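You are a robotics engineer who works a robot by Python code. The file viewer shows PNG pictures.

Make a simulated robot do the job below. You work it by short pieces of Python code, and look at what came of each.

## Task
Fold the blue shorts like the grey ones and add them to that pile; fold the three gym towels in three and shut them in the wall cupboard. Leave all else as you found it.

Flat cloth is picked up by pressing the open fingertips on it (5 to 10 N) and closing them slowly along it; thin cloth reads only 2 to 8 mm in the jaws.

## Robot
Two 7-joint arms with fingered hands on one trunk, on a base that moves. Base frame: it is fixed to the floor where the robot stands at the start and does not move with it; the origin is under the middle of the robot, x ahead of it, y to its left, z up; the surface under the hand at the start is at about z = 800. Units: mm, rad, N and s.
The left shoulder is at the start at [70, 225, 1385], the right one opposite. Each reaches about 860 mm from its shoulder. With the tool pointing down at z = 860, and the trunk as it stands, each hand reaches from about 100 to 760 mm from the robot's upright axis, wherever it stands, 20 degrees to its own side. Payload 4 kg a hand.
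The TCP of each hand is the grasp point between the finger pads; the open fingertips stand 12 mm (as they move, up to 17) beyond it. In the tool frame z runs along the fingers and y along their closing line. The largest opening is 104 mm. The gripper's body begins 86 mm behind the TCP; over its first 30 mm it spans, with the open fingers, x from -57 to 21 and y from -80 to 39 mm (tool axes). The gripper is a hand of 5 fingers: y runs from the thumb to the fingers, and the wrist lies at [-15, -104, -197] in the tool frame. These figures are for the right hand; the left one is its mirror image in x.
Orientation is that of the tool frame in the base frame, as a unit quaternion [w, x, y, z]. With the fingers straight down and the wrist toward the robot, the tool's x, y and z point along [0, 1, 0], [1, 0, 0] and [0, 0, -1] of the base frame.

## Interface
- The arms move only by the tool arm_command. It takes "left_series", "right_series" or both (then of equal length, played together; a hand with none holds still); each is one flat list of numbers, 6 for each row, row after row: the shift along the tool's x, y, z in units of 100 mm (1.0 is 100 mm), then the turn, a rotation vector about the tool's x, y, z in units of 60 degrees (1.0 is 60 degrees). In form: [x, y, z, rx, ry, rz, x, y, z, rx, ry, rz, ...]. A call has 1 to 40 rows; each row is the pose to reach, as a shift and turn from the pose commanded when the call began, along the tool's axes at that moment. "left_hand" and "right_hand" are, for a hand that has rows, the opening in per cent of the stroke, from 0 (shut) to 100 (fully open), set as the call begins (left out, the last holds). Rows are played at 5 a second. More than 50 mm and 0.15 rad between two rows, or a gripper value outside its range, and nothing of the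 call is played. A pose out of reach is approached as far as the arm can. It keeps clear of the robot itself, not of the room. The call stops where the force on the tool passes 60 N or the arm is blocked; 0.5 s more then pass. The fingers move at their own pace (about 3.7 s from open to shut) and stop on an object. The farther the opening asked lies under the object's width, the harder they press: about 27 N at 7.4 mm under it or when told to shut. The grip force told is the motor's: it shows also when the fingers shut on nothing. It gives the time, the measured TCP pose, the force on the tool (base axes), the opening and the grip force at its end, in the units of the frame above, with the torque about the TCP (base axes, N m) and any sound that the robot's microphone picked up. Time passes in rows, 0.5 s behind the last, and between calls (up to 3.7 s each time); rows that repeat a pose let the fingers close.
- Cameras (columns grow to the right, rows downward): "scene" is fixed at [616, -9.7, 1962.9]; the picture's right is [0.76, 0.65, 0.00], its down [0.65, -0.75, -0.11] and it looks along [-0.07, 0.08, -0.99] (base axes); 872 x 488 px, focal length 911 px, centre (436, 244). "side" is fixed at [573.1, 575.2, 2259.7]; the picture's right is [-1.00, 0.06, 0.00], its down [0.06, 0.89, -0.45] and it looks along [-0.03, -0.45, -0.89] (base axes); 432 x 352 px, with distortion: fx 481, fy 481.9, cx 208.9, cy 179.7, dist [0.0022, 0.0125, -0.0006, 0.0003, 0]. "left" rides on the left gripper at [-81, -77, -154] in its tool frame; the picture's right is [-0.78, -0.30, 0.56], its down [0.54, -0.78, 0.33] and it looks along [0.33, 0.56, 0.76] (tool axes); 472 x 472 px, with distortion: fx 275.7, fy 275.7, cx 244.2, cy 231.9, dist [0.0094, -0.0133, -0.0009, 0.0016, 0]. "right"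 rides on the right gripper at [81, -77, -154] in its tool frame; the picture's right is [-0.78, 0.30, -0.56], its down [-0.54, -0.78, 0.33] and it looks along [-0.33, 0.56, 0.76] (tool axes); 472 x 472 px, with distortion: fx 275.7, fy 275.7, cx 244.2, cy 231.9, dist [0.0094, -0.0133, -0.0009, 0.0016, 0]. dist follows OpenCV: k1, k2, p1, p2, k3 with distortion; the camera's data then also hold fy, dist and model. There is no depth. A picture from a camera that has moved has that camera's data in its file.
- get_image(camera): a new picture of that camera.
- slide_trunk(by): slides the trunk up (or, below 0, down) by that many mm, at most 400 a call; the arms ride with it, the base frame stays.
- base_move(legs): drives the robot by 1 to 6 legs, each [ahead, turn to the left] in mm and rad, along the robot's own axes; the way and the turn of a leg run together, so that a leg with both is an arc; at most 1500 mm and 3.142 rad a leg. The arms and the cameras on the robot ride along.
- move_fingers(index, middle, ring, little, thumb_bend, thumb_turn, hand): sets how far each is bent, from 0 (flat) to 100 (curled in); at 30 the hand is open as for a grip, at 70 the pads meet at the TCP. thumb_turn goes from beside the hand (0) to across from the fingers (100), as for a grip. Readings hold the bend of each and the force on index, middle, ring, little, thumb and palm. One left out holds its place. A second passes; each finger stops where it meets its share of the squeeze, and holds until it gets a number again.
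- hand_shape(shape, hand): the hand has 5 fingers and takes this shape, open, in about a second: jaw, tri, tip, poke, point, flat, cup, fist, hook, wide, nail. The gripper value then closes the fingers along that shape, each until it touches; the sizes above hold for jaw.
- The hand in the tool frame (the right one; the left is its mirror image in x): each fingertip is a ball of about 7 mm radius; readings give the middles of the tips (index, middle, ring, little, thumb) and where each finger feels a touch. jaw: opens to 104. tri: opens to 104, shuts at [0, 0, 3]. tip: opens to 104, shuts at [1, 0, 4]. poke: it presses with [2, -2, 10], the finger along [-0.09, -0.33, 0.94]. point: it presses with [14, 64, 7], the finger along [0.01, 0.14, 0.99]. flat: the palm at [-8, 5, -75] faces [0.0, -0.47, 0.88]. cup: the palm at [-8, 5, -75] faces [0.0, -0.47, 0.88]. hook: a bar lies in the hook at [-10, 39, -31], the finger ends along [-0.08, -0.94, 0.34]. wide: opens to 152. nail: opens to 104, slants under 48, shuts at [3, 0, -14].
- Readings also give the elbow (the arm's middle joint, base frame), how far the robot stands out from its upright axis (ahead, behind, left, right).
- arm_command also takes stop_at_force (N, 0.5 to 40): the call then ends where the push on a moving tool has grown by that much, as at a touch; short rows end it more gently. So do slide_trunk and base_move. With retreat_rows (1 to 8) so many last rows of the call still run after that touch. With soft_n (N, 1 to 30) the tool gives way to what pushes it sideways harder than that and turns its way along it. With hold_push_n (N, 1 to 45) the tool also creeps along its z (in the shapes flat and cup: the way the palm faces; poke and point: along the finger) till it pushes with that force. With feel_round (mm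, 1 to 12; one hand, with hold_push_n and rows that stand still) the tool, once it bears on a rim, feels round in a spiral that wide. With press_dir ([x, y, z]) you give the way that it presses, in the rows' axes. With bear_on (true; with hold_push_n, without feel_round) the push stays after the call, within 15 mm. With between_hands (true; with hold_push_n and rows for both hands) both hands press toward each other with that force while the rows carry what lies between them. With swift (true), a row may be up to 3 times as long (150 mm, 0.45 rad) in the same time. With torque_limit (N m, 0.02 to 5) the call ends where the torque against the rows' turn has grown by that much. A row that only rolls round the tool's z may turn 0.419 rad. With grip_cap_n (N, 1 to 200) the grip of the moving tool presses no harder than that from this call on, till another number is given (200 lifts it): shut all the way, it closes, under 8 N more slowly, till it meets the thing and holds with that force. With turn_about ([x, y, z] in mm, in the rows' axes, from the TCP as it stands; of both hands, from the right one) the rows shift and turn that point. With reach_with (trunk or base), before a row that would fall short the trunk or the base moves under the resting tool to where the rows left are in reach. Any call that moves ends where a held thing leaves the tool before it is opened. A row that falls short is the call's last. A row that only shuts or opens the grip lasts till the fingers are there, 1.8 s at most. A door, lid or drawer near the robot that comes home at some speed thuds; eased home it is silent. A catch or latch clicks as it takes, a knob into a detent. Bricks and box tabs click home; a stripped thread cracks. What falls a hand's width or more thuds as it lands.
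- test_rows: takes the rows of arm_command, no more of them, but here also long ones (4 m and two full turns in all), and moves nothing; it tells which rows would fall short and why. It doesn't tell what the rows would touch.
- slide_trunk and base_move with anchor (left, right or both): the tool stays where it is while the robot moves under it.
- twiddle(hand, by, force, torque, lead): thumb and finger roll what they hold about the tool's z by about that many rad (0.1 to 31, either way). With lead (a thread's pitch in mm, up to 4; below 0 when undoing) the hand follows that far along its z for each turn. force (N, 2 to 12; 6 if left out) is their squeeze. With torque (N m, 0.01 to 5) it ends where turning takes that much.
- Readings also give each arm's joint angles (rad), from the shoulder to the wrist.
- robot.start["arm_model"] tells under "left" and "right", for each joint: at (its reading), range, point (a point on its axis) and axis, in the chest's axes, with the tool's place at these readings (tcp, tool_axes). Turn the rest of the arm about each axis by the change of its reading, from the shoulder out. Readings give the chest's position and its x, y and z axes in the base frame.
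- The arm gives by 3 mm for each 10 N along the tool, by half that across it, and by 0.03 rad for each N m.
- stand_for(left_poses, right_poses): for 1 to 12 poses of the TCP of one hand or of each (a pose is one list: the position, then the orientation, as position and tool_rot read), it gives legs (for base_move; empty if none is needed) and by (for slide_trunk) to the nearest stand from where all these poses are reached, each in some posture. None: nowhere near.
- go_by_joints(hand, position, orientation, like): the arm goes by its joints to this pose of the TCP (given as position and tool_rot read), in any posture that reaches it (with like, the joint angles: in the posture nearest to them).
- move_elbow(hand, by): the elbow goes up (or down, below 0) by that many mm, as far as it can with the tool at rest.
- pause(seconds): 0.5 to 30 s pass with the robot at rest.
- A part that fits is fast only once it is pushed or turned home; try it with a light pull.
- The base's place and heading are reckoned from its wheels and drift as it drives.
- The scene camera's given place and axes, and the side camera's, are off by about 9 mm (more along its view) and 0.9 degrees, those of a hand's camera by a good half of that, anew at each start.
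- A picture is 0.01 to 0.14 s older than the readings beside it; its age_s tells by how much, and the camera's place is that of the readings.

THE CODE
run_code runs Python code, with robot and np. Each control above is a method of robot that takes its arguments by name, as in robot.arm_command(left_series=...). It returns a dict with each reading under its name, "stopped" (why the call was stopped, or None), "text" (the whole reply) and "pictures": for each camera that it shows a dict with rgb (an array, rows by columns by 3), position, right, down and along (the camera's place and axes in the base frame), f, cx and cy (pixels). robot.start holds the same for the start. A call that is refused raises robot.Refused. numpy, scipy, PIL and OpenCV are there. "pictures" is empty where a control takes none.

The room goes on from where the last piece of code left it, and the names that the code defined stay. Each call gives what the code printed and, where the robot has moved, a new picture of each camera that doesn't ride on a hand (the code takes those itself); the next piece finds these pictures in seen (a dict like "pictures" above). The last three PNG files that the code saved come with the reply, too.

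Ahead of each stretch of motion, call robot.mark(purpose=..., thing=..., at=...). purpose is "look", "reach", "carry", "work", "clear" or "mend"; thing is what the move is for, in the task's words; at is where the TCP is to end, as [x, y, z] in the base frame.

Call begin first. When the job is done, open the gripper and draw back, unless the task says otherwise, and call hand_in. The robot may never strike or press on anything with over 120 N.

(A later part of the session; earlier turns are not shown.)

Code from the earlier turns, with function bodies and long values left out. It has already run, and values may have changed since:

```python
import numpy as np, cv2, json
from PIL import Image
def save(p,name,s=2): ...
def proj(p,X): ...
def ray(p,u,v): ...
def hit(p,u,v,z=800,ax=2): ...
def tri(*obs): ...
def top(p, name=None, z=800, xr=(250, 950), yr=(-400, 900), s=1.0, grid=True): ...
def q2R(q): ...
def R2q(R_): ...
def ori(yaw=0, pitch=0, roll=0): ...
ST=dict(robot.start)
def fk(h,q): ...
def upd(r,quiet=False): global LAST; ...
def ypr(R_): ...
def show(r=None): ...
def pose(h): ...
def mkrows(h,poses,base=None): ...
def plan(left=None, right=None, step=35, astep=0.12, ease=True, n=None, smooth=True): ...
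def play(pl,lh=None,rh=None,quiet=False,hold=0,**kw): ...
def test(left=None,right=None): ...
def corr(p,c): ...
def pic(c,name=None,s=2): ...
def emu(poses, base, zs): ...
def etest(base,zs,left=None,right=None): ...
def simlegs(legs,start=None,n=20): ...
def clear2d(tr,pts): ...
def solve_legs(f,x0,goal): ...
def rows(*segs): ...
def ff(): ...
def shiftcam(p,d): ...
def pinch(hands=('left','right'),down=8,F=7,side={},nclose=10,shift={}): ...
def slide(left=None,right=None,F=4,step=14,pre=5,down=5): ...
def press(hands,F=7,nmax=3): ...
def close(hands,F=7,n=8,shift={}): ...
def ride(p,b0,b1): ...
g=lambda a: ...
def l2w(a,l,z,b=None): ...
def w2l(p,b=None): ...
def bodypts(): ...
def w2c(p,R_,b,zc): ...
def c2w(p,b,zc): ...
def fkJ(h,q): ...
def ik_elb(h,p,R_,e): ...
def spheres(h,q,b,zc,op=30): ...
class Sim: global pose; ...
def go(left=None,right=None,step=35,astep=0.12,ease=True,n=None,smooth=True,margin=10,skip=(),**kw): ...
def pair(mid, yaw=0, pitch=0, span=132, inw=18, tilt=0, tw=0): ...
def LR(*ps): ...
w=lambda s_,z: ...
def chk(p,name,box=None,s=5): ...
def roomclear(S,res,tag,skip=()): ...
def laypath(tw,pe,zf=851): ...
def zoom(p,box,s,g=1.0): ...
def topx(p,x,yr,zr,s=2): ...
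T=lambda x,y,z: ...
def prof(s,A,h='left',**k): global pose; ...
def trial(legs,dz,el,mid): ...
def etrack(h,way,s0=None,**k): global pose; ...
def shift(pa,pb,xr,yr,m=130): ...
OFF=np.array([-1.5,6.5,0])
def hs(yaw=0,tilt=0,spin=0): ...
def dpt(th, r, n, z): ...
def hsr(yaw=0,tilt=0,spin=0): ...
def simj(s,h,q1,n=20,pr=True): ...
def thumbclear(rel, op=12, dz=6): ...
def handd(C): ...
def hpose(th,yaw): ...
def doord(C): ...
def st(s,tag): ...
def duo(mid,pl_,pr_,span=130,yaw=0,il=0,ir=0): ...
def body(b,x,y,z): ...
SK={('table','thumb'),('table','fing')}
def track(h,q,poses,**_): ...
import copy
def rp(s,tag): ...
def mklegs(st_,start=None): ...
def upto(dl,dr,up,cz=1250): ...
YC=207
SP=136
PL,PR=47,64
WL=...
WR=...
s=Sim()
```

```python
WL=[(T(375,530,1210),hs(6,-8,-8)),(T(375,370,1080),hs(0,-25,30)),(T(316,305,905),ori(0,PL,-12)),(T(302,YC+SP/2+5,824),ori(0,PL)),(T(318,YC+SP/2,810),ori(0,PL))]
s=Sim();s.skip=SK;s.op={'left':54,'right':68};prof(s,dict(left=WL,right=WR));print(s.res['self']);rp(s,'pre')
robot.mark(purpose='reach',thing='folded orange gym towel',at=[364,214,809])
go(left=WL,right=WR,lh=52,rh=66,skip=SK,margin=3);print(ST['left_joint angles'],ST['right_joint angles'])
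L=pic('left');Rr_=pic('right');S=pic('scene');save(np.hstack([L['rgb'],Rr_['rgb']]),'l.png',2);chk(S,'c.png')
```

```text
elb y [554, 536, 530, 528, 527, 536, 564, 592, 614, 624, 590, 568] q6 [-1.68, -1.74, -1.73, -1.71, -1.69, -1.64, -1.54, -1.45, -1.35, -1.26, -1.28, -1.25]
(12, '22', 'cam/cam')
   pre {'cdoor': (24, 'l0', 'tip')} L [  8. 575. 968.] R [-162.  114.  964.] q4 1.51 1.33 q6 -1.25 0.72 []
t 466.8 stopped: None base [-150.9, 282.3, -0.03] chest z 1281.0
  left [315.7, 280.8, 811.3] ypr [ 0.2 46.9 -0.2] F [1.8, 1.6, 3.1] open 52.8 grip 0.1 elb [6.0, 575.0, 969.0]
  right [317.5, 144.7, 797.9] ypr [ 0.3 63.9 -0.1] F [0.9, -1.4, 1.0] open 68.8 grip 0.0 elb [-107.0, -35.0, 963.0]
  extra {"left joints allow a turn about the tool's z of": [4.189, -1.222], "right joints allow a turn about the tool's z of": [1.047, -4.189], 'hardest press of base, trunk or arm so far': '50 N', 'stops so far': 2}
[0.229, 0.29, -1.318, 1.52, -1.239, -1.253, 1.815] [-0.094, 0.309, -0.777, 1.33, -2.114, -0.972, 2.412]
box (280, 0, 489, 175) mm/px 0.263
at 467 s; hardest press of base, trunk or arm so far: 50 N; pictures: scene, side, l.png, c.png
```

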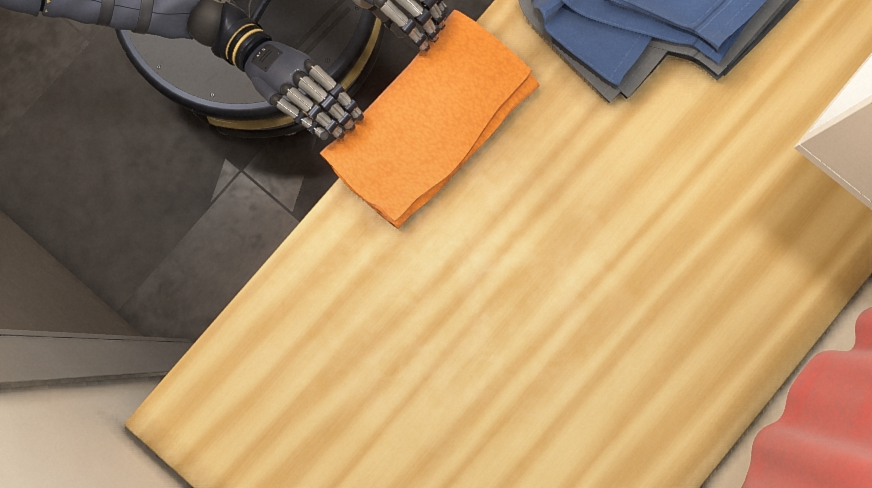

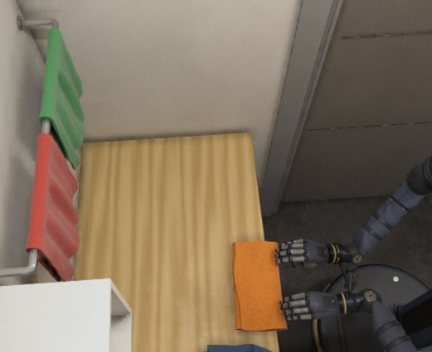

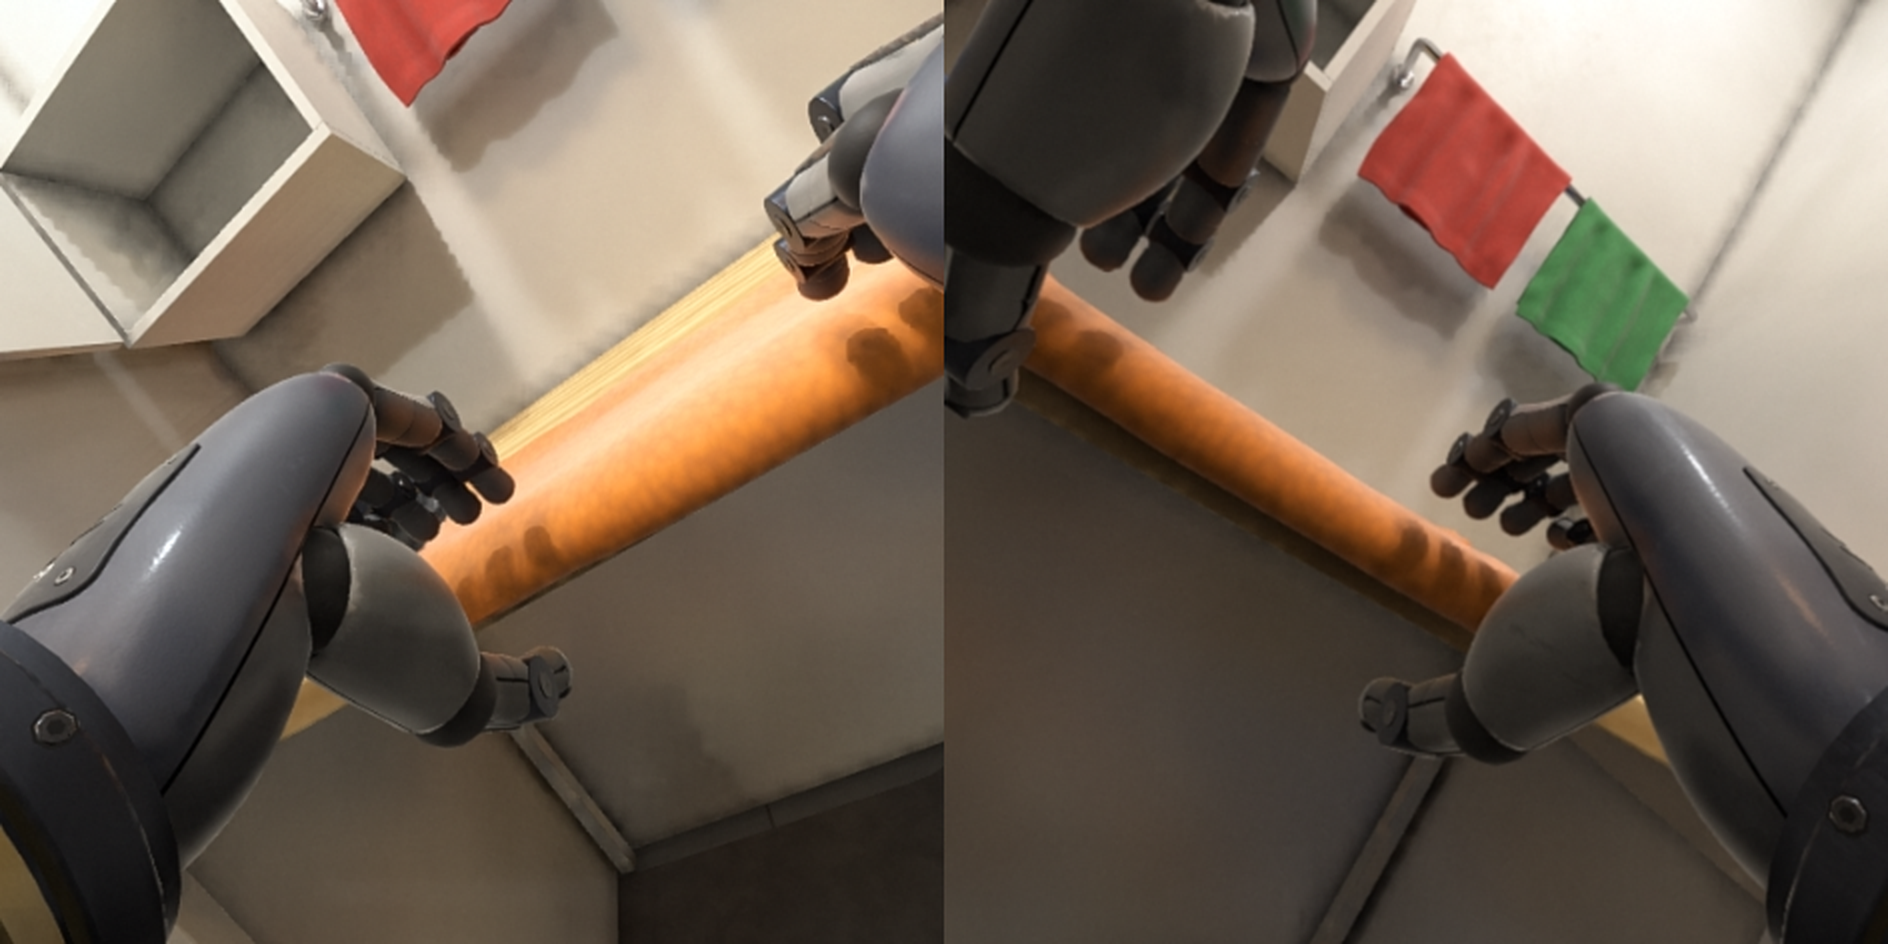

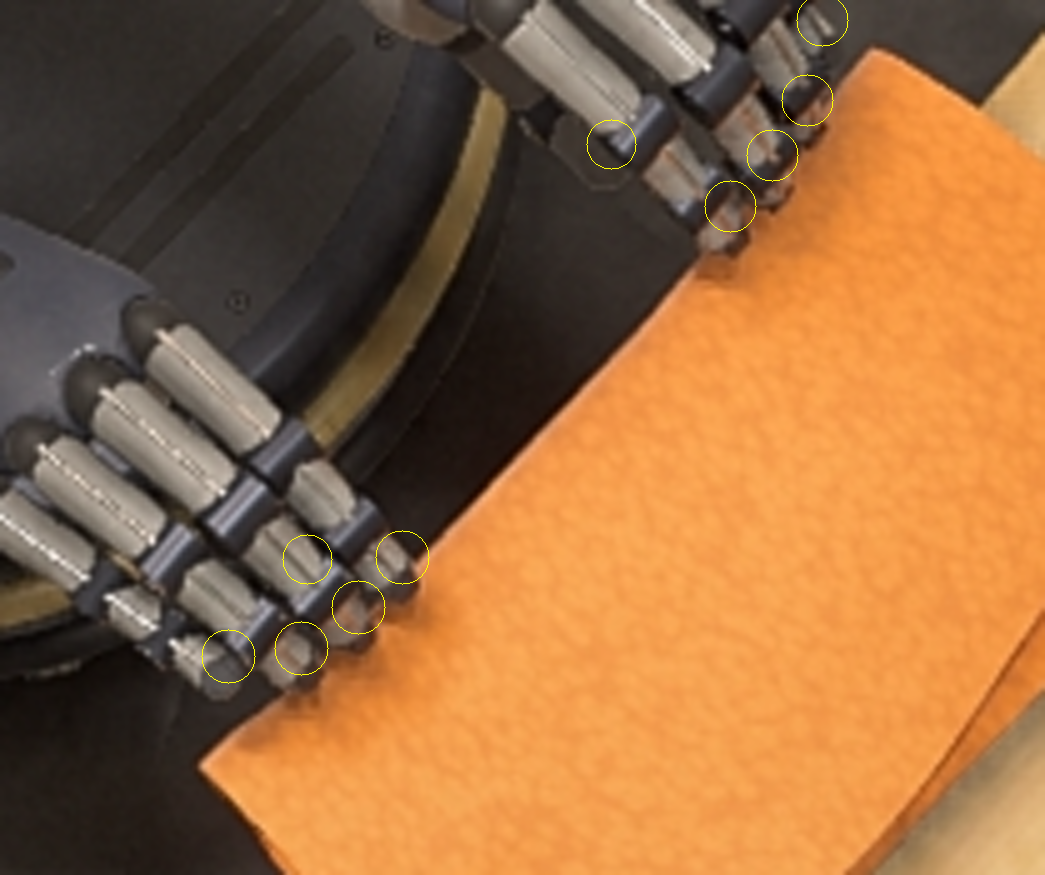

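```python
Lt=dict(L);Lt['position']=L['position']-OFF;Rt=dict(Rr_);Rt['position']=Rr_['position']-OFF
print(Lt['position'].round(),Rt['position'].round())
print('R top',[hit(Rt,(u-944)/2,v/2,365,0) for u,v in((1100,313),(1300,447),(1480,550))])
print('R bottom',[hit(Rt,(u-944)/2,v/2,346,0) for u,v in((1080,385),(1270,500),(1450,613))])
print('table underside',[hit(Rt,(u-944)/2,v/2,368,0) for u,v in((1080,432),(1270,540),(1440,640))])
print('L bottom',[hit(Lt,u/2,v/2,343,0) for u,v in((520,603),(700,508),(900,402))])
print('L top far',[hit(Lt,u/2,v/2,470,0) for u,v in((520,448),(700,330),(770,270))])
```

```text
[151. 196. 863.] [142. 222. 796.]
R top [array([365. , 277.4, 812.5]), array([365. , 194.6, 810.5]), array([365. , 102.2, 814.8])]
R bottom [array([346. , 265.1, 788.4]), array([346. , 195.5, 787.5]), array([346. , 110. , 784.9])]
table underside [array([368. , 261.1, 773.6]), array([368. , 184.2, 773.1]), array([368. ,  95.7, 771.2])]
L bottom [array([343. , 289.9, 786. ]), array([343. , 212. , 784.2]), array([343. , 144.8, 782.8])]
L top far [array([470. , 288.9, 820.8]), array([470. , 170.2, 818.9]), array([470. , 128.1, 824.3])]
at 467 s; hardest press of base, trunk or arm so far: 50 N; pictures: none, as the robot has not moved
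```

```python
def edgeclose(yl,yr,dx=0,dz=0):
    ks=np.arange(1,12)
    KL=([0,3.7,6.6,9],[376,371,367.6,364.8],[802.6,799.8,804.4,810.3]);KR=([0,1.8,5.6,9],[369.2,367.8,364,360.6],[790.8,788.3,796,806])
    f=lambda K,y,p:[(T(np.interp(k,K[0],K[1])+dx,y,np.interp(k,K[0],K[2])+dz),ori(0,p)) for k in ks]
    return {'left':f(KL,yl,PL),'right':f(KR,yr,PR)}
yl,yr=YC+SP/2,YC-SP/2
go(left=[(T(330,yl,802),ori(0,PL)),(T(376,yl,802.6),ori(0,PL))],right=[(T(335,yr,794),ori(0,PR)),(T(369.2,yr,790.8),ori(0,PR))],lh=66,step=14,skip=SK)
L=pic('left');Rr_=pic('right');a=np.hstack([L['rgb'],Rr_['rgb']])
if abs(ST['left_contact_force'][0])<6 and abs(ST['right_contact_force'][0])<6:
    play(edgeclose(yl,yr),lh=0,rh=0);print(ST['left_finger forces'],ST['right_finger forces'])
L=pic('left');Rr_=pic('right');S=pic('scene');save(np.vstack([a,np.hstack([L['rgb'],Rr_['rgb']])]),'l.png',1.6)
top(S,'a.png',z=812,xr=(250,520),yr=(20,400),s=3);
```

```text
t 468.5 stopped: None base [-151.0, 282.3, -0.03] chest z 1280.5
  left [374.8, 281.4, 802.8] ypr [-0.3 47.1  0. ] F [0.0, 2.6, 3.2] open 68.6 grip 0.1 elb [36.0, 559.0, 974.0]
  right [366.9, 145.1, 791.4] ypr [-0.1 64.  -0. ] F [0.2, -0.7, 0.8] open 68.8 grip 0.0 elb [-68.0, -16.0, 958.0]
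  extra {"left joints allow a turn about the tool's z of": [2.443, -1.047], "right joints allow a turn about the tool's z of": [1.047, -4.189], 'hardest press of base, trunk or arm so far': '50 N', 'stops so far': 2}
t 471.2 stopped: None base [-150.9, 282.3, -0.03] chest z 1280.6
  left [362.8, 281.5, 812.4] ypr [ 0.2 47.3  0. ] F [2.5, 1.5, 7.1] open 1.1 grip 27.0 elb [29.0, 563.0, 973.0]
  right [359.4, 145.6, 808.8] ypr [-0.  64.3 -0.1] F [1.8, -0.1, 6.0] open 4.0 grip 13.6 elb [-80.0, -24.0, 958.9]
  extra {'left_mean force': [2.2, 2.25, 6.5], 'right_mean force': [1.08, -0.21, 4.83], "left joints allow a turn about the tool's z of": [2.443, -1.047], "right joints allow a turn about the tool's z of": [0.873, -4.189], 'hardest press of base, trunk or arm so far': '50 N', 'stops so far': 2}
[0.0, 0.0, 0.0, 0.0, 0.0, 0.1] [0.1, 0.0, 0.0, 0.0, 0.1, 0.0]
at 472 s; hardest press of base, trunk or arm so far: 50 N; pictures: scene, side, l.png, a.png
```

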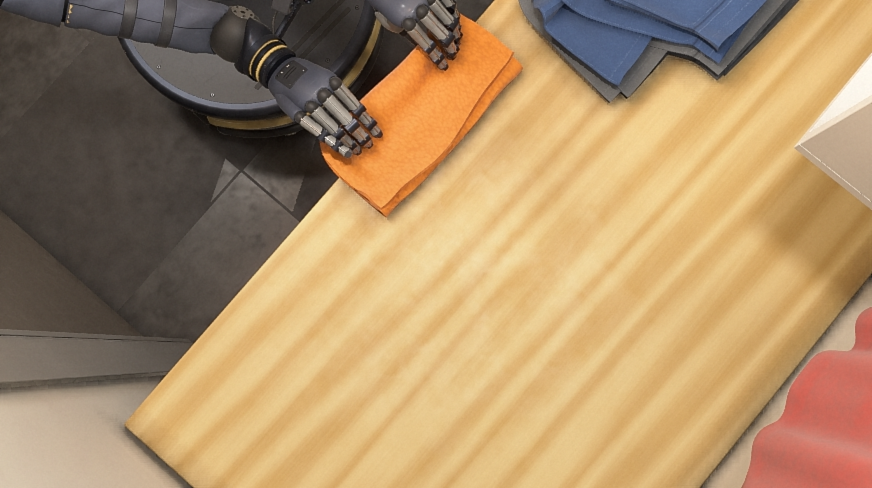

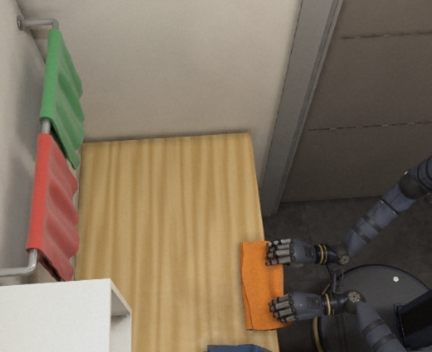

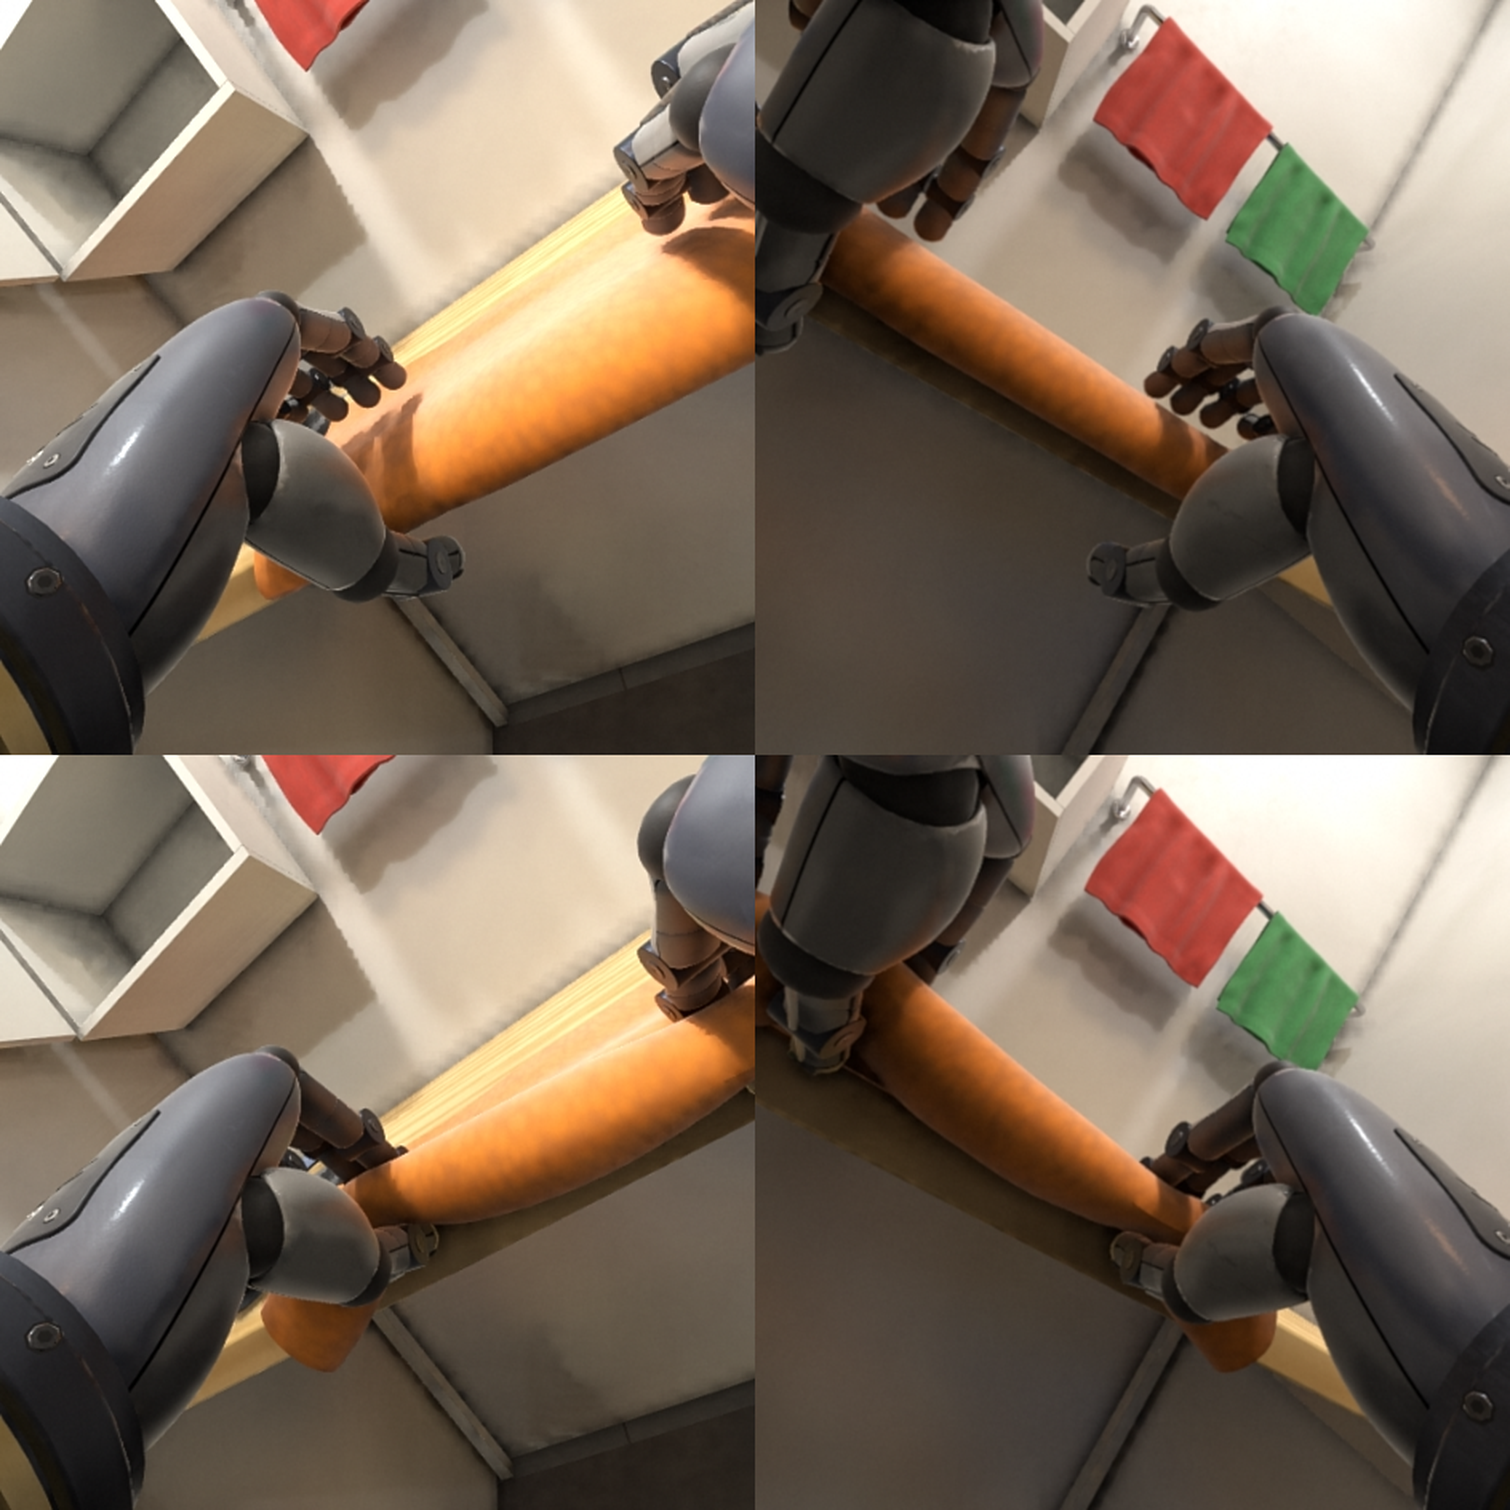

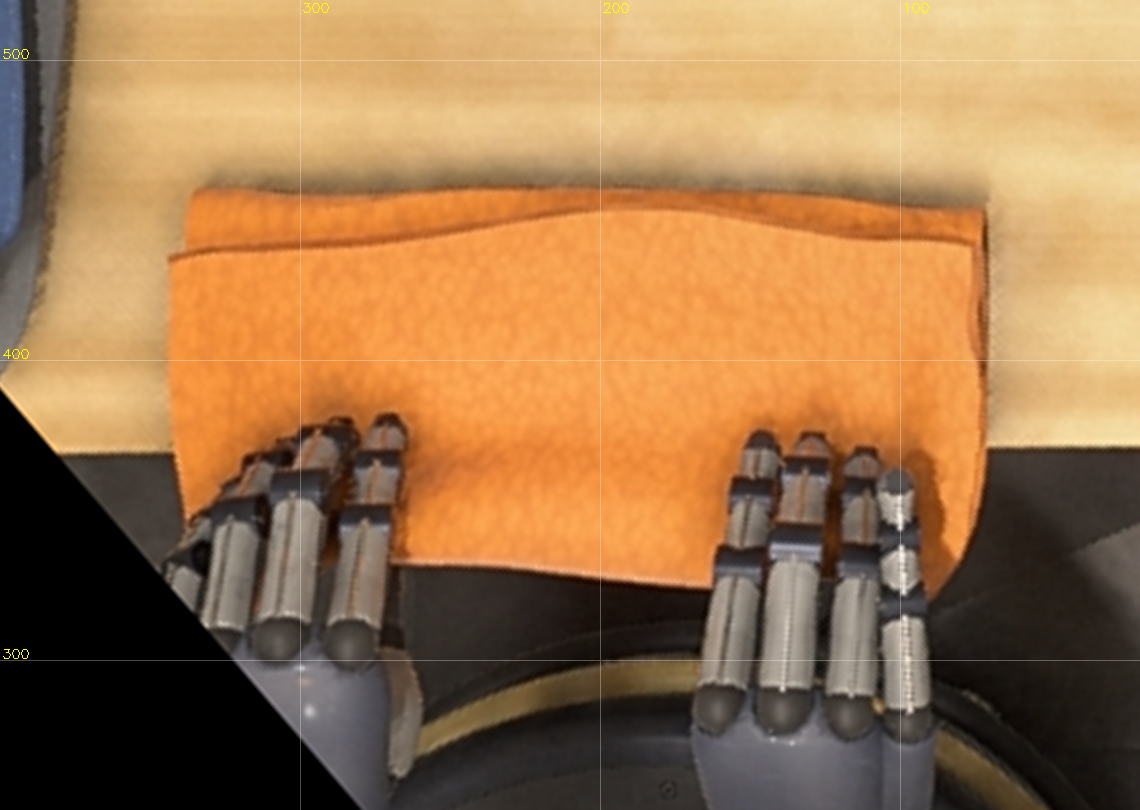

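```python
robot.mark(purpose='carry',thing='folded orange gym towel',at=[805,578,1204])
A=LR(duo(T(368,207,830),48,65,136),duo(T(398,207,890),50,67,136),duo(T(405,207,1000),54,71,136),duo(T(385,205,1230),55,72,136,-10))
s=Sim();s.skip=SK;prof(s,A);rp(s,'lift')
go(**A,skip=SK,step=32);print(ST['left_joint angles'],ST['right_joint angles'])
L=pic('left');Rr_=pic('right');S=pic('scene');D=pic('side');save(np.hstack([L['rgb'],Rr_['rgb']]),'l.png',2)
```

```text
elb y [560, 567, 574, 577, 583, 582, 574, 567] q6 [-1.17, -1.17, -1.19, -1.24, -1.26, -1.3, -1.37, -1.43]
   lift {} L [ 165.  574. 1063.] R [-23.  66. 957.] q4 2.26 2.36 q6 -1.43 -0.81 []
t 475.8 stopped: None base [-151.0, 282.3, -0.03] chest z 1280.6
  left [397.0, 277.8, 1227.5] ypr [-10.   54.7  -0. ] F [0.2, -0.2, 2.6] open 0.0 grip 26.9 elb [168.0, 578.0, 1068.0]
  right [374.0, 144.5, 1227.2] ypr [-9.7 71.7 -0.1] F [0.3, 1.3, -0.1] open 0.6 grip 26.9 elb [19.0, -11.0, 974.0]
  extra {"left joints allow a turn about the tool's z of": [5.411, -1.047], "right joints allow a turn about the tool's z of": [0.524, -4.189], 'hardest press of base, trunk or arm so far': '50 N', 'stops so far': 2}
[0.806, 0.304, -0.923, 2.267, -0.367, -1.429, 0.885] [0.293, 0.218, -0.649, 2.354, -0.958, -1.038, 0.796]
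at 476 s; hardest press of base, trunk or arm so far: 50 N; pictures: scene, side, l.png
```

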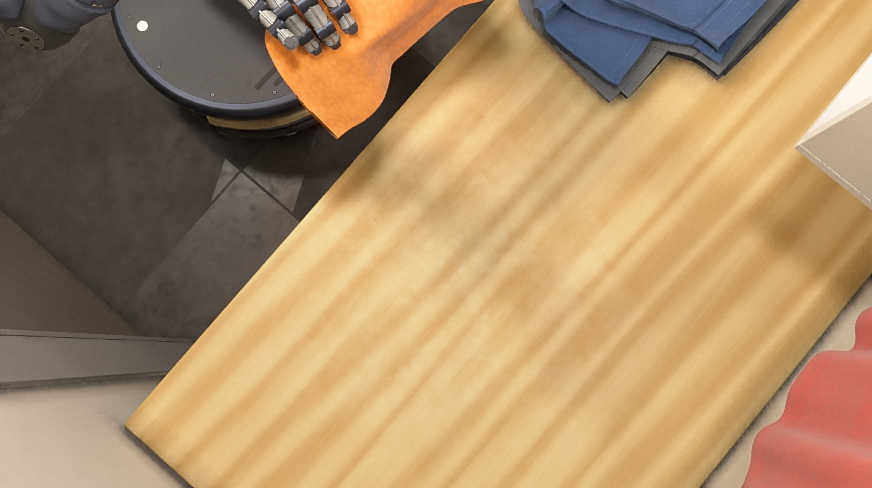

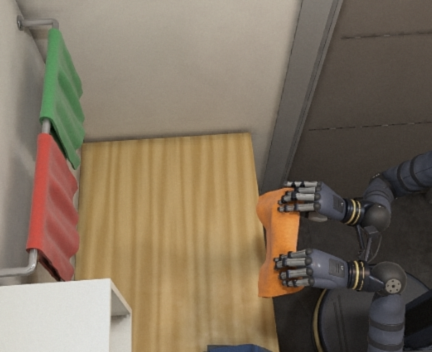

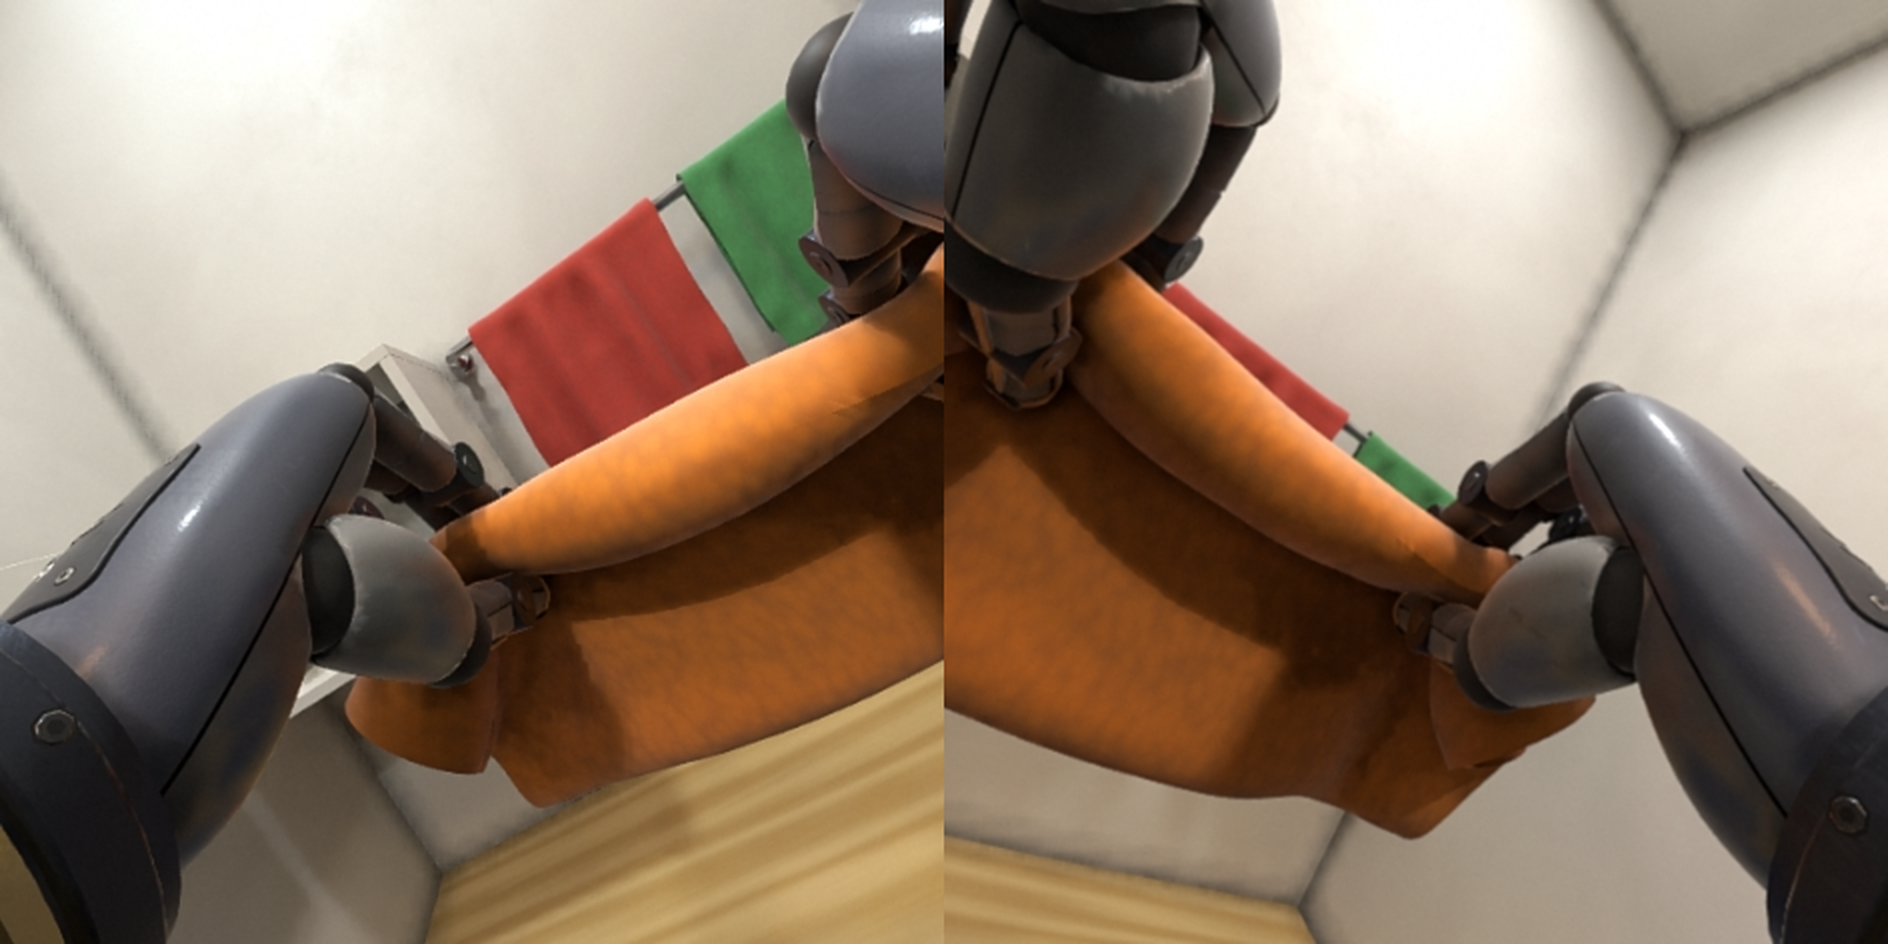

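```python
def local(p,u,v,lat):
    # ray hit on the plane at lateral offset lat from the middle between the hands; returns (ahead,lat,up)
    a,b=pose('left')[0],pose('right')[0];m=(a+b)/2;e=(a-b)*[1,1,0];e/=np.linalg.norm(e);f=np.array([e[1],-e[0],0])
    d=ray(p,u,v);t=(lat-(p['position']-m)@e)/(d@e);X=p['position']+t*d-m;return np.round([X@f,lat,X[2]])
print('left bottom corner',local(L,540/2,805/2,132),'left near corner',local(L,485/2,770/2,125),local(L,350/2,705/2,125))
print('right bottom corner',local(Rr_,(1418-944)/2,837/2,-132),'right near corner',local(Rr_,(1470-944)/2,768/2,-125),local(Rr_,(1592-944)/2,705/2,-125))
Image.fromarray(zoom(D,(235,160,345,320),7)).save('b.png')
print(hit(D,258,296,1150),hit(D,257,208,1150),hit(D,266,240,1150),hit(S,338,138,1160),hit(S,390,68,1160))
for st_ in((165,160,30),):
    s=Sim();s.skip=SK;legs=mklegs(st_);print(np.round(legs,3));s.base(legs);rp(s,'drive');print(s.p['left'][0],s.p['right'][0])
    s.elbow('left',-300);rp(s,'tuck')
    s.go(**LR(duo(T(670,450,1272),55,72,136,10),duo(T(740,508,1285),55,72,136),duo(T(860,510,1283),55,72,136)));rp(s,'in')
    s.go(**LR(duo(T(855,510,1255),53,70,136),duo(T(830,510,1225),47,64,136),duo(T(812,510,1200),40,57,136)));rp(s,'lay')
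```

```text
left bottom corner [  36.  132. -104.] left near corner [  8. 125. -66.] [-30. 125.  -8.]
right bottom corner [  37. -132.  -91.] right near corner [  14. -125.  -57.] [ -31. -125.  -17.]
[ 447.5  321.2 1150. ] [ 425.3  102.4 1150. ] [ 412.9  187.8 1150. ] [ 420.4   72.7 1160. ] [ 413.3  152.  1160. ]
[[104.638  -0.534]
 [156.956   0.   ]
 [ 87.198   1.087]]
   drive {} L [ 277.  588. 1068.] R [461.   9. 974.] q4 2.27 2.35 q6 -1.43 -1.04 []
[ 632.05496184  450.78084971 1227.5       ] [ 682.57301437  325.29851482 1227.2       ]
   tuck {} L [266. 414. 989.] R [461.   9. 974.] q4 2.26 2.35 q6 -1.16 -1.04 []
   in {} L [ 375.  548. 1151.] R [ 551.  176. 1095.] q4 1.12 1.35 q6 -0.58 -1.16 []
   lay {'cfloor': (2, 'r3', 'thumb')} L [ 347.  558. 1114.] R [ 510.  180. 1059.] q4 1.31 1.48 q6 -0.87 -1.31 []
at 476 s; hardest press of base, trunk or arm so far: 50 N; pictures: b.png
```

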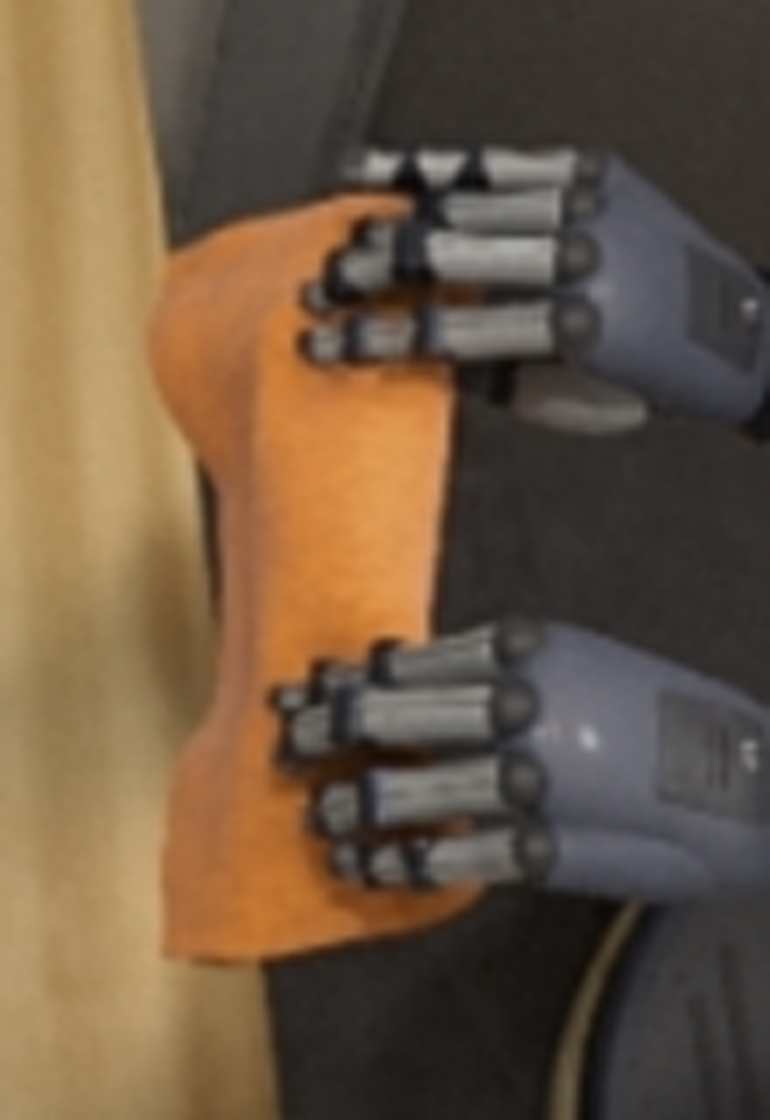

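```python
def mklegs(st_,start=None):
    goal=np.array([st_[0],st_[1],np.radians(st_[2])])+[OFF[0],OFF[1],0]
    return solve_legs(lambda x:[[x[0]*.16,x[1]],[x[0]*.74,0],[x[0]*.10,x[2]]],[340,-.4,.8],goal)
def packetclear(legs):
    b0=ST['robot x, y, heading'];a,b=pose('left')[0],pose('right')[0];m=(a+b)/2;e=(a-b)*[1,1,0];e/=np.linalg.norm(e);f=np.array([e[1],-e[0],0])
    pts=np.array([w2c(m+f*45+e*l+[0,0,-50],None,b0,0)[0] for l in np.linspace(-135,135,12)]);res={}
    for bb in simlegs(legs,n=20): roomclear([('packet',c2w(p_,bb,0),0) for p_ in pts],res,'')
    return {k:v[0] for k,v in res.items() if v[0]<90}
st_=(140,168,29);legs=mklegs(st_);print(np.round(legs,3),packetclear(legs))
s=Sim();s.skip=SK;s.base(legs);rp(s,'drive');s.elbow('left',-300);rp(s,'tuck')
s.go(**LR(duo(T(650,450,1275),55,72,136,10),duo(T(715,508,1295),55,72,136),duo(T(870,510,1295),55,72,136)));rp(s,'in')
s.go(**LR(duo(T(865,510,1262),53,70,136),duo(T(838,510,1228),47,64,136),duo(T(815,510,1202),38,55,136)));rp(s,'lay')
print(etest((140,174,29),1280,**LR(duo(T(650,450,1275),55,72,136,10),duo(T(715,508,1295),55,72,136),duo(T(870,510,1295),55,72,136),duo(T(815,510,1202),38,55,136)))['text'][:0])
```

```text
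[[ 50.203  -0.403]
 [232.191   0.   ]
 [ 31.377   0.939]] {'Rwall': 89, 'cfloor': 26, 'cright': 26}
   drive {} L [ 259.  594. 1068.] R [433.  12. 974.] q4 2.27 2.35 q6 -1.43 -1.04 []
   tuck {} L [245. 421. 989.] R [433.  12. 974.] q4 2.26 2.35 q6 -1.16 -1.04 []
   in {} L [ 375.  544. 1184.] R [ 541.  179. 1115.] q4 0.92 1.25 q6 -0.52 -1.1 []
   lay {'cfloor': (7, 'r4', 'thumb')} L [ 346.  557. 1135.] R [ 496.  185. 1070.] q4 1.18 1.42 q6 -0.86 -1.27 []
every row is in reach
at 476 s; hardest press of base, trunk or arm so far: 50 N; pictures: scene, side
```

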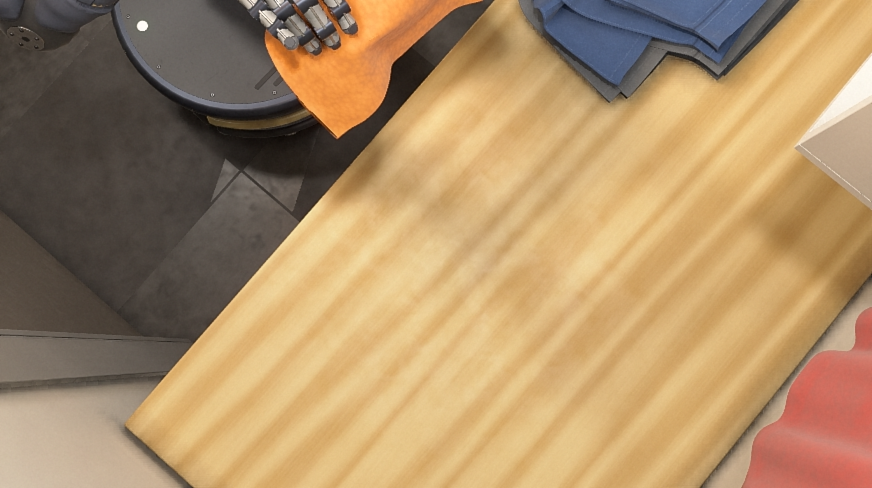

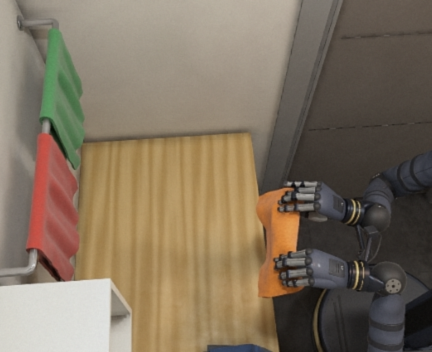

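```python
r=upd(robot.base_move(legs=[[float(a),float(b)] for a,b in legs]))
if not r['stopped']: upd(robot.move_elbow(hand='left',by=-72))
print(ST['left_joint angles'],ST['right_joint angles'])
L=pic('left');Rr_=pic('right');S=pic('scene');D=pic('side');save(np.hstack([L['rgb'],Rr_['rgb']]),'l.png',2);chk(S,'c.png')
```

```text
t 481.7 stopped: None base [144.4, 169.0, 0.508] chest z 1280.6
  left [613.6, 446.9, 1227.3] ypr [21.  54.7  0. ] F [-0.2, 1.5, 2.2] open 0.0 grip 26.9 elb [261.0, 586.0, 1068.0]
  right [662.6, 321.0, 1226.6] ypr [21.4 71.7  0. ] F [-0.2, 0.6, -0.9] open 0.0 grip 27.6 elb [438.0, 5.0, 974.0]
  extra {'hardest press of base, trunk or arm so far': '50 N', 'stops so far': 2}
t 482.9 stopped: None base [144.4, 169.0, 0.508] chest z 1281.1
  left [613.8, 446.2, 1227.3] ypr [20.8 54.4  0.1] F [-0.4, 2.4, 3.3] open 0.0 grip 26.9 elb [251.0, 468.0, 999.0]
  right [662.7, 320.2, 1226.7] ypr [21.3 71.7  0.1] F [-0.2, -0.3, -0.5] open 0.0 grip 27.3 elb [437.0, 4.0, 974.0]
  extra {'hardest press of base, trunk or arm so far': '50 N', 'stops so far': 2}
[0.497, -0.005, -0.635, 2.265, -0.447, -1.241, 0.452] [0.29, 0.216, -0.648, 2.351, -0.965, -1.033, 0.799]
box (688, 32, 805, 164) mm/px 0.189
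at 483 s; hardest press of base, trunk or arm so far: 50 N; pictures: scene, side, l.png, c.png
```

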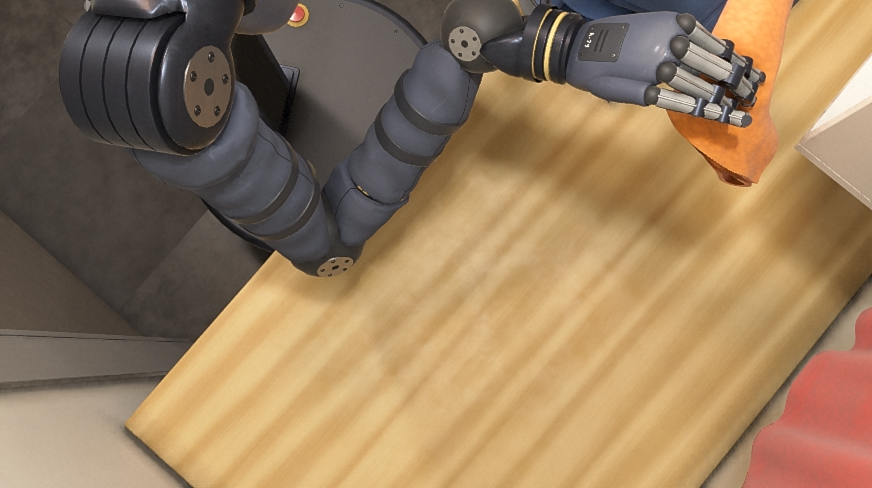

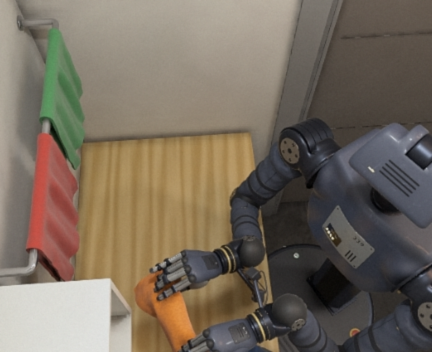

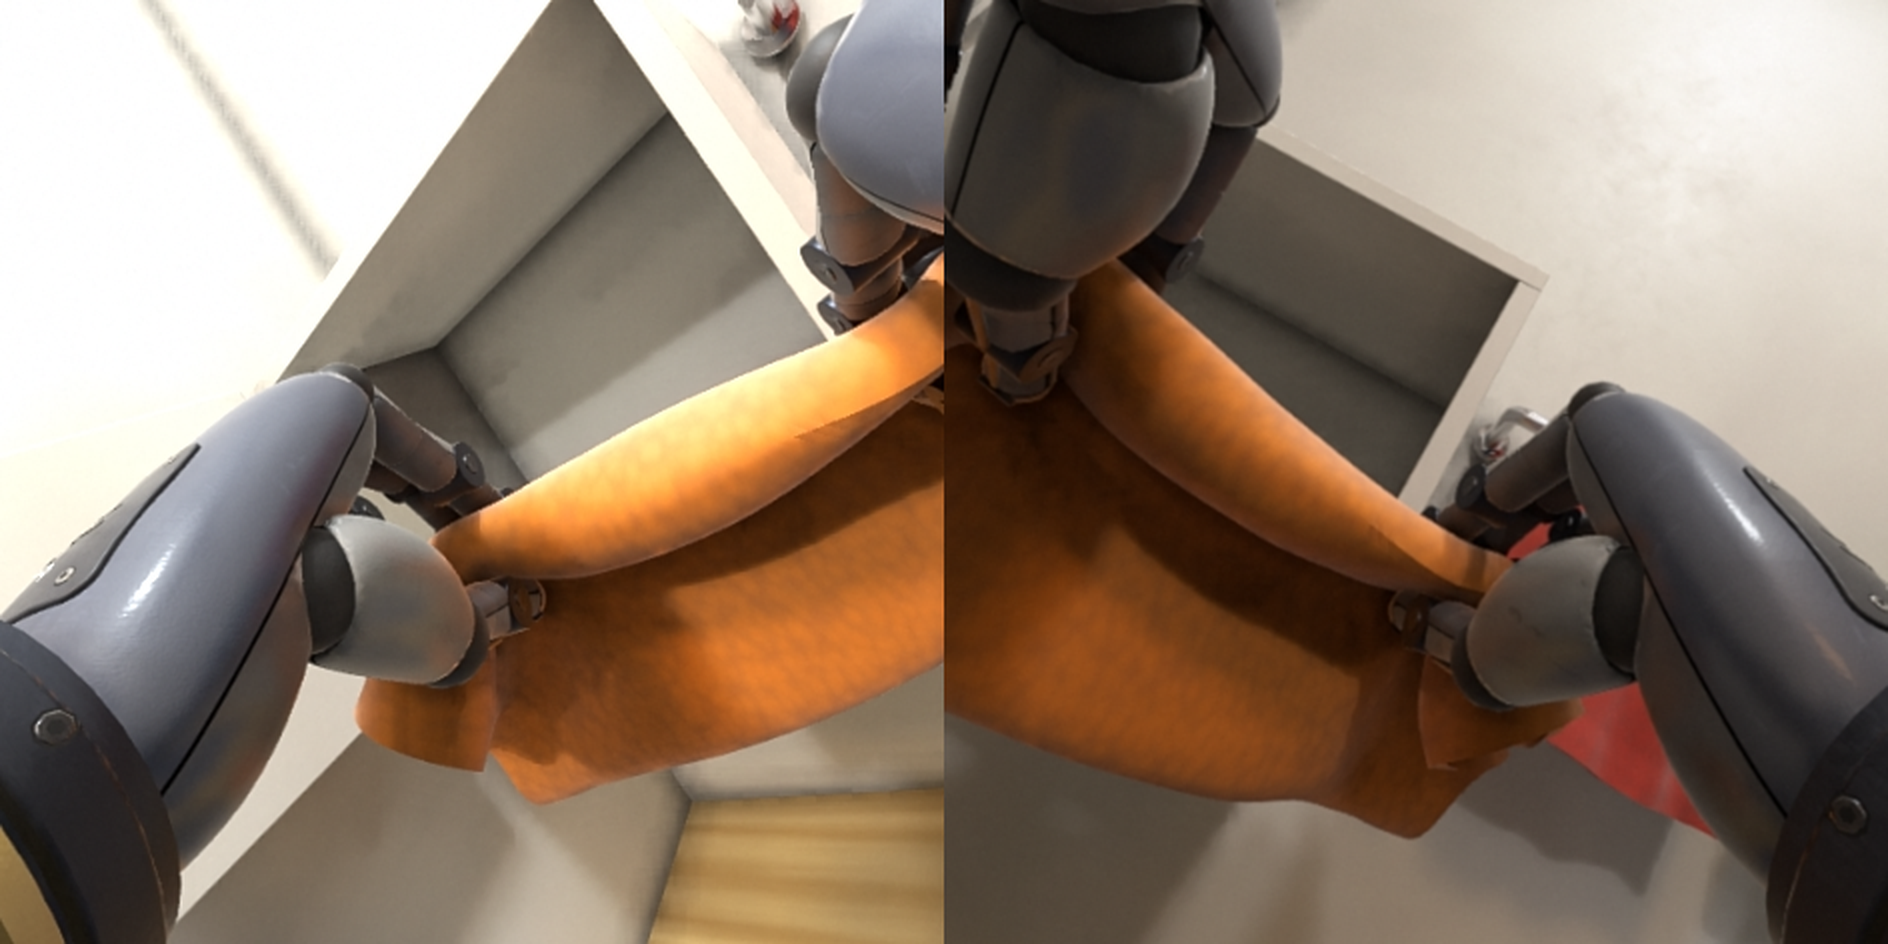

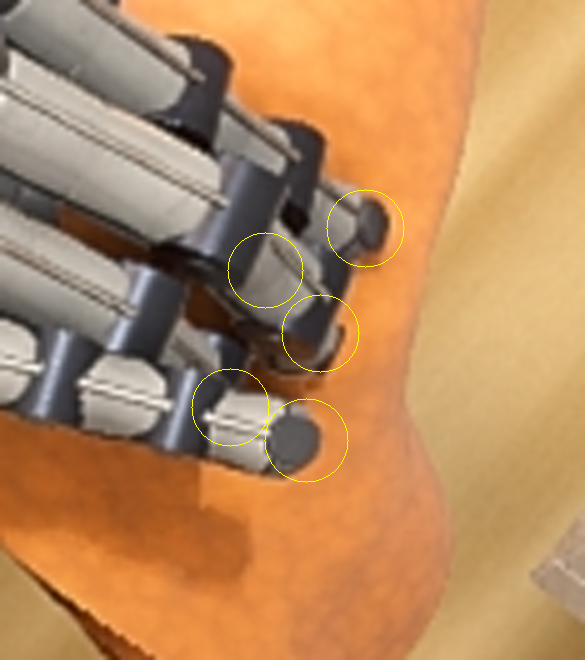

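```python
print('R outer corner (735,334,1422):',hit(Rr_,604/2-.25,277/2-.25,1422),hit(Rr_,604/2-.25,277/2-.25,735,0))
print('R inner corner (735,349,1406):',hit(Rr_,576/2-.25,281/2-.25,1406),hit(Rr_,576/2-.25,281/2-.25,735,0))
print('L back left top (945,680,1406):',hit(L,440/2,345/2,1406),hit(L,440/2,345/2,950,0))
print('L front ceiling edge',hit(L,550/2,2/2,1406),hit(L,283/2,376/2,1406),'L right wall edge',hit(L,598/2,2/2,735,0),hit(L,828/2,338/2,735,0))
def overlay(p,name=None,s=2,extra=()):
    im=cv2.resize(p['rgb'],None,fx=s,fy=s,interpolation=cv2.INTER_CUBIC)
    E=[((735,349,1178),(735,680,1178)),((735,349,1406),(735,680,1406)),((735,349,1178),(735,349,1406)),((735,680,1178),(735,680,1406)),((950,349,1178),(950,680,1178)),((950,349,1406),(950,680,1406)),((950,680,1178),(950,680,1406)),((735,680,1178),(950,680,1178)),((735,349,1178),(950,349,1178))]+list(extra)
    for a,b in E:
        for X in np.linspace(T(*a),T(*b),14):
            u,v=proj(p,X)
            if -50<u<1000 and -50<v<1000: cv2.circle(im,(int((u+.5)*s),int((v+.5)*s)),2,(0,255,0),-1)
    if name: Image.fromarray(im).save(name)
    return im
OFF=np.array([1.5,1.5,0.])
Image.fromarray(np.hstack([overlay(L),overlay(Rr_)])).save('l.png')
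```

```text
R outer corner (735,334,1422): [ 749.2  334.3 1422. ] [ 735.   334.5 1410.8]
R inner corner (735,349,1406): [ 743.4  347.7 1406. ] [ 735.   347.4 1399.7]
L back left top (945,680,1406): [ 976.6  695.7 1406. ] [ 950.   675.  1397.9]
L front ceiling edge [ 744.8  363.8 1406. ] [ 742.8  657.7 1406. ] L right wall edge [ 735.   348.2 1383.9] [ 735.   349.3 1224.1]
at 483 s; hardest press of base, trunk or arm so far: 50 N; pictures: l.png
```

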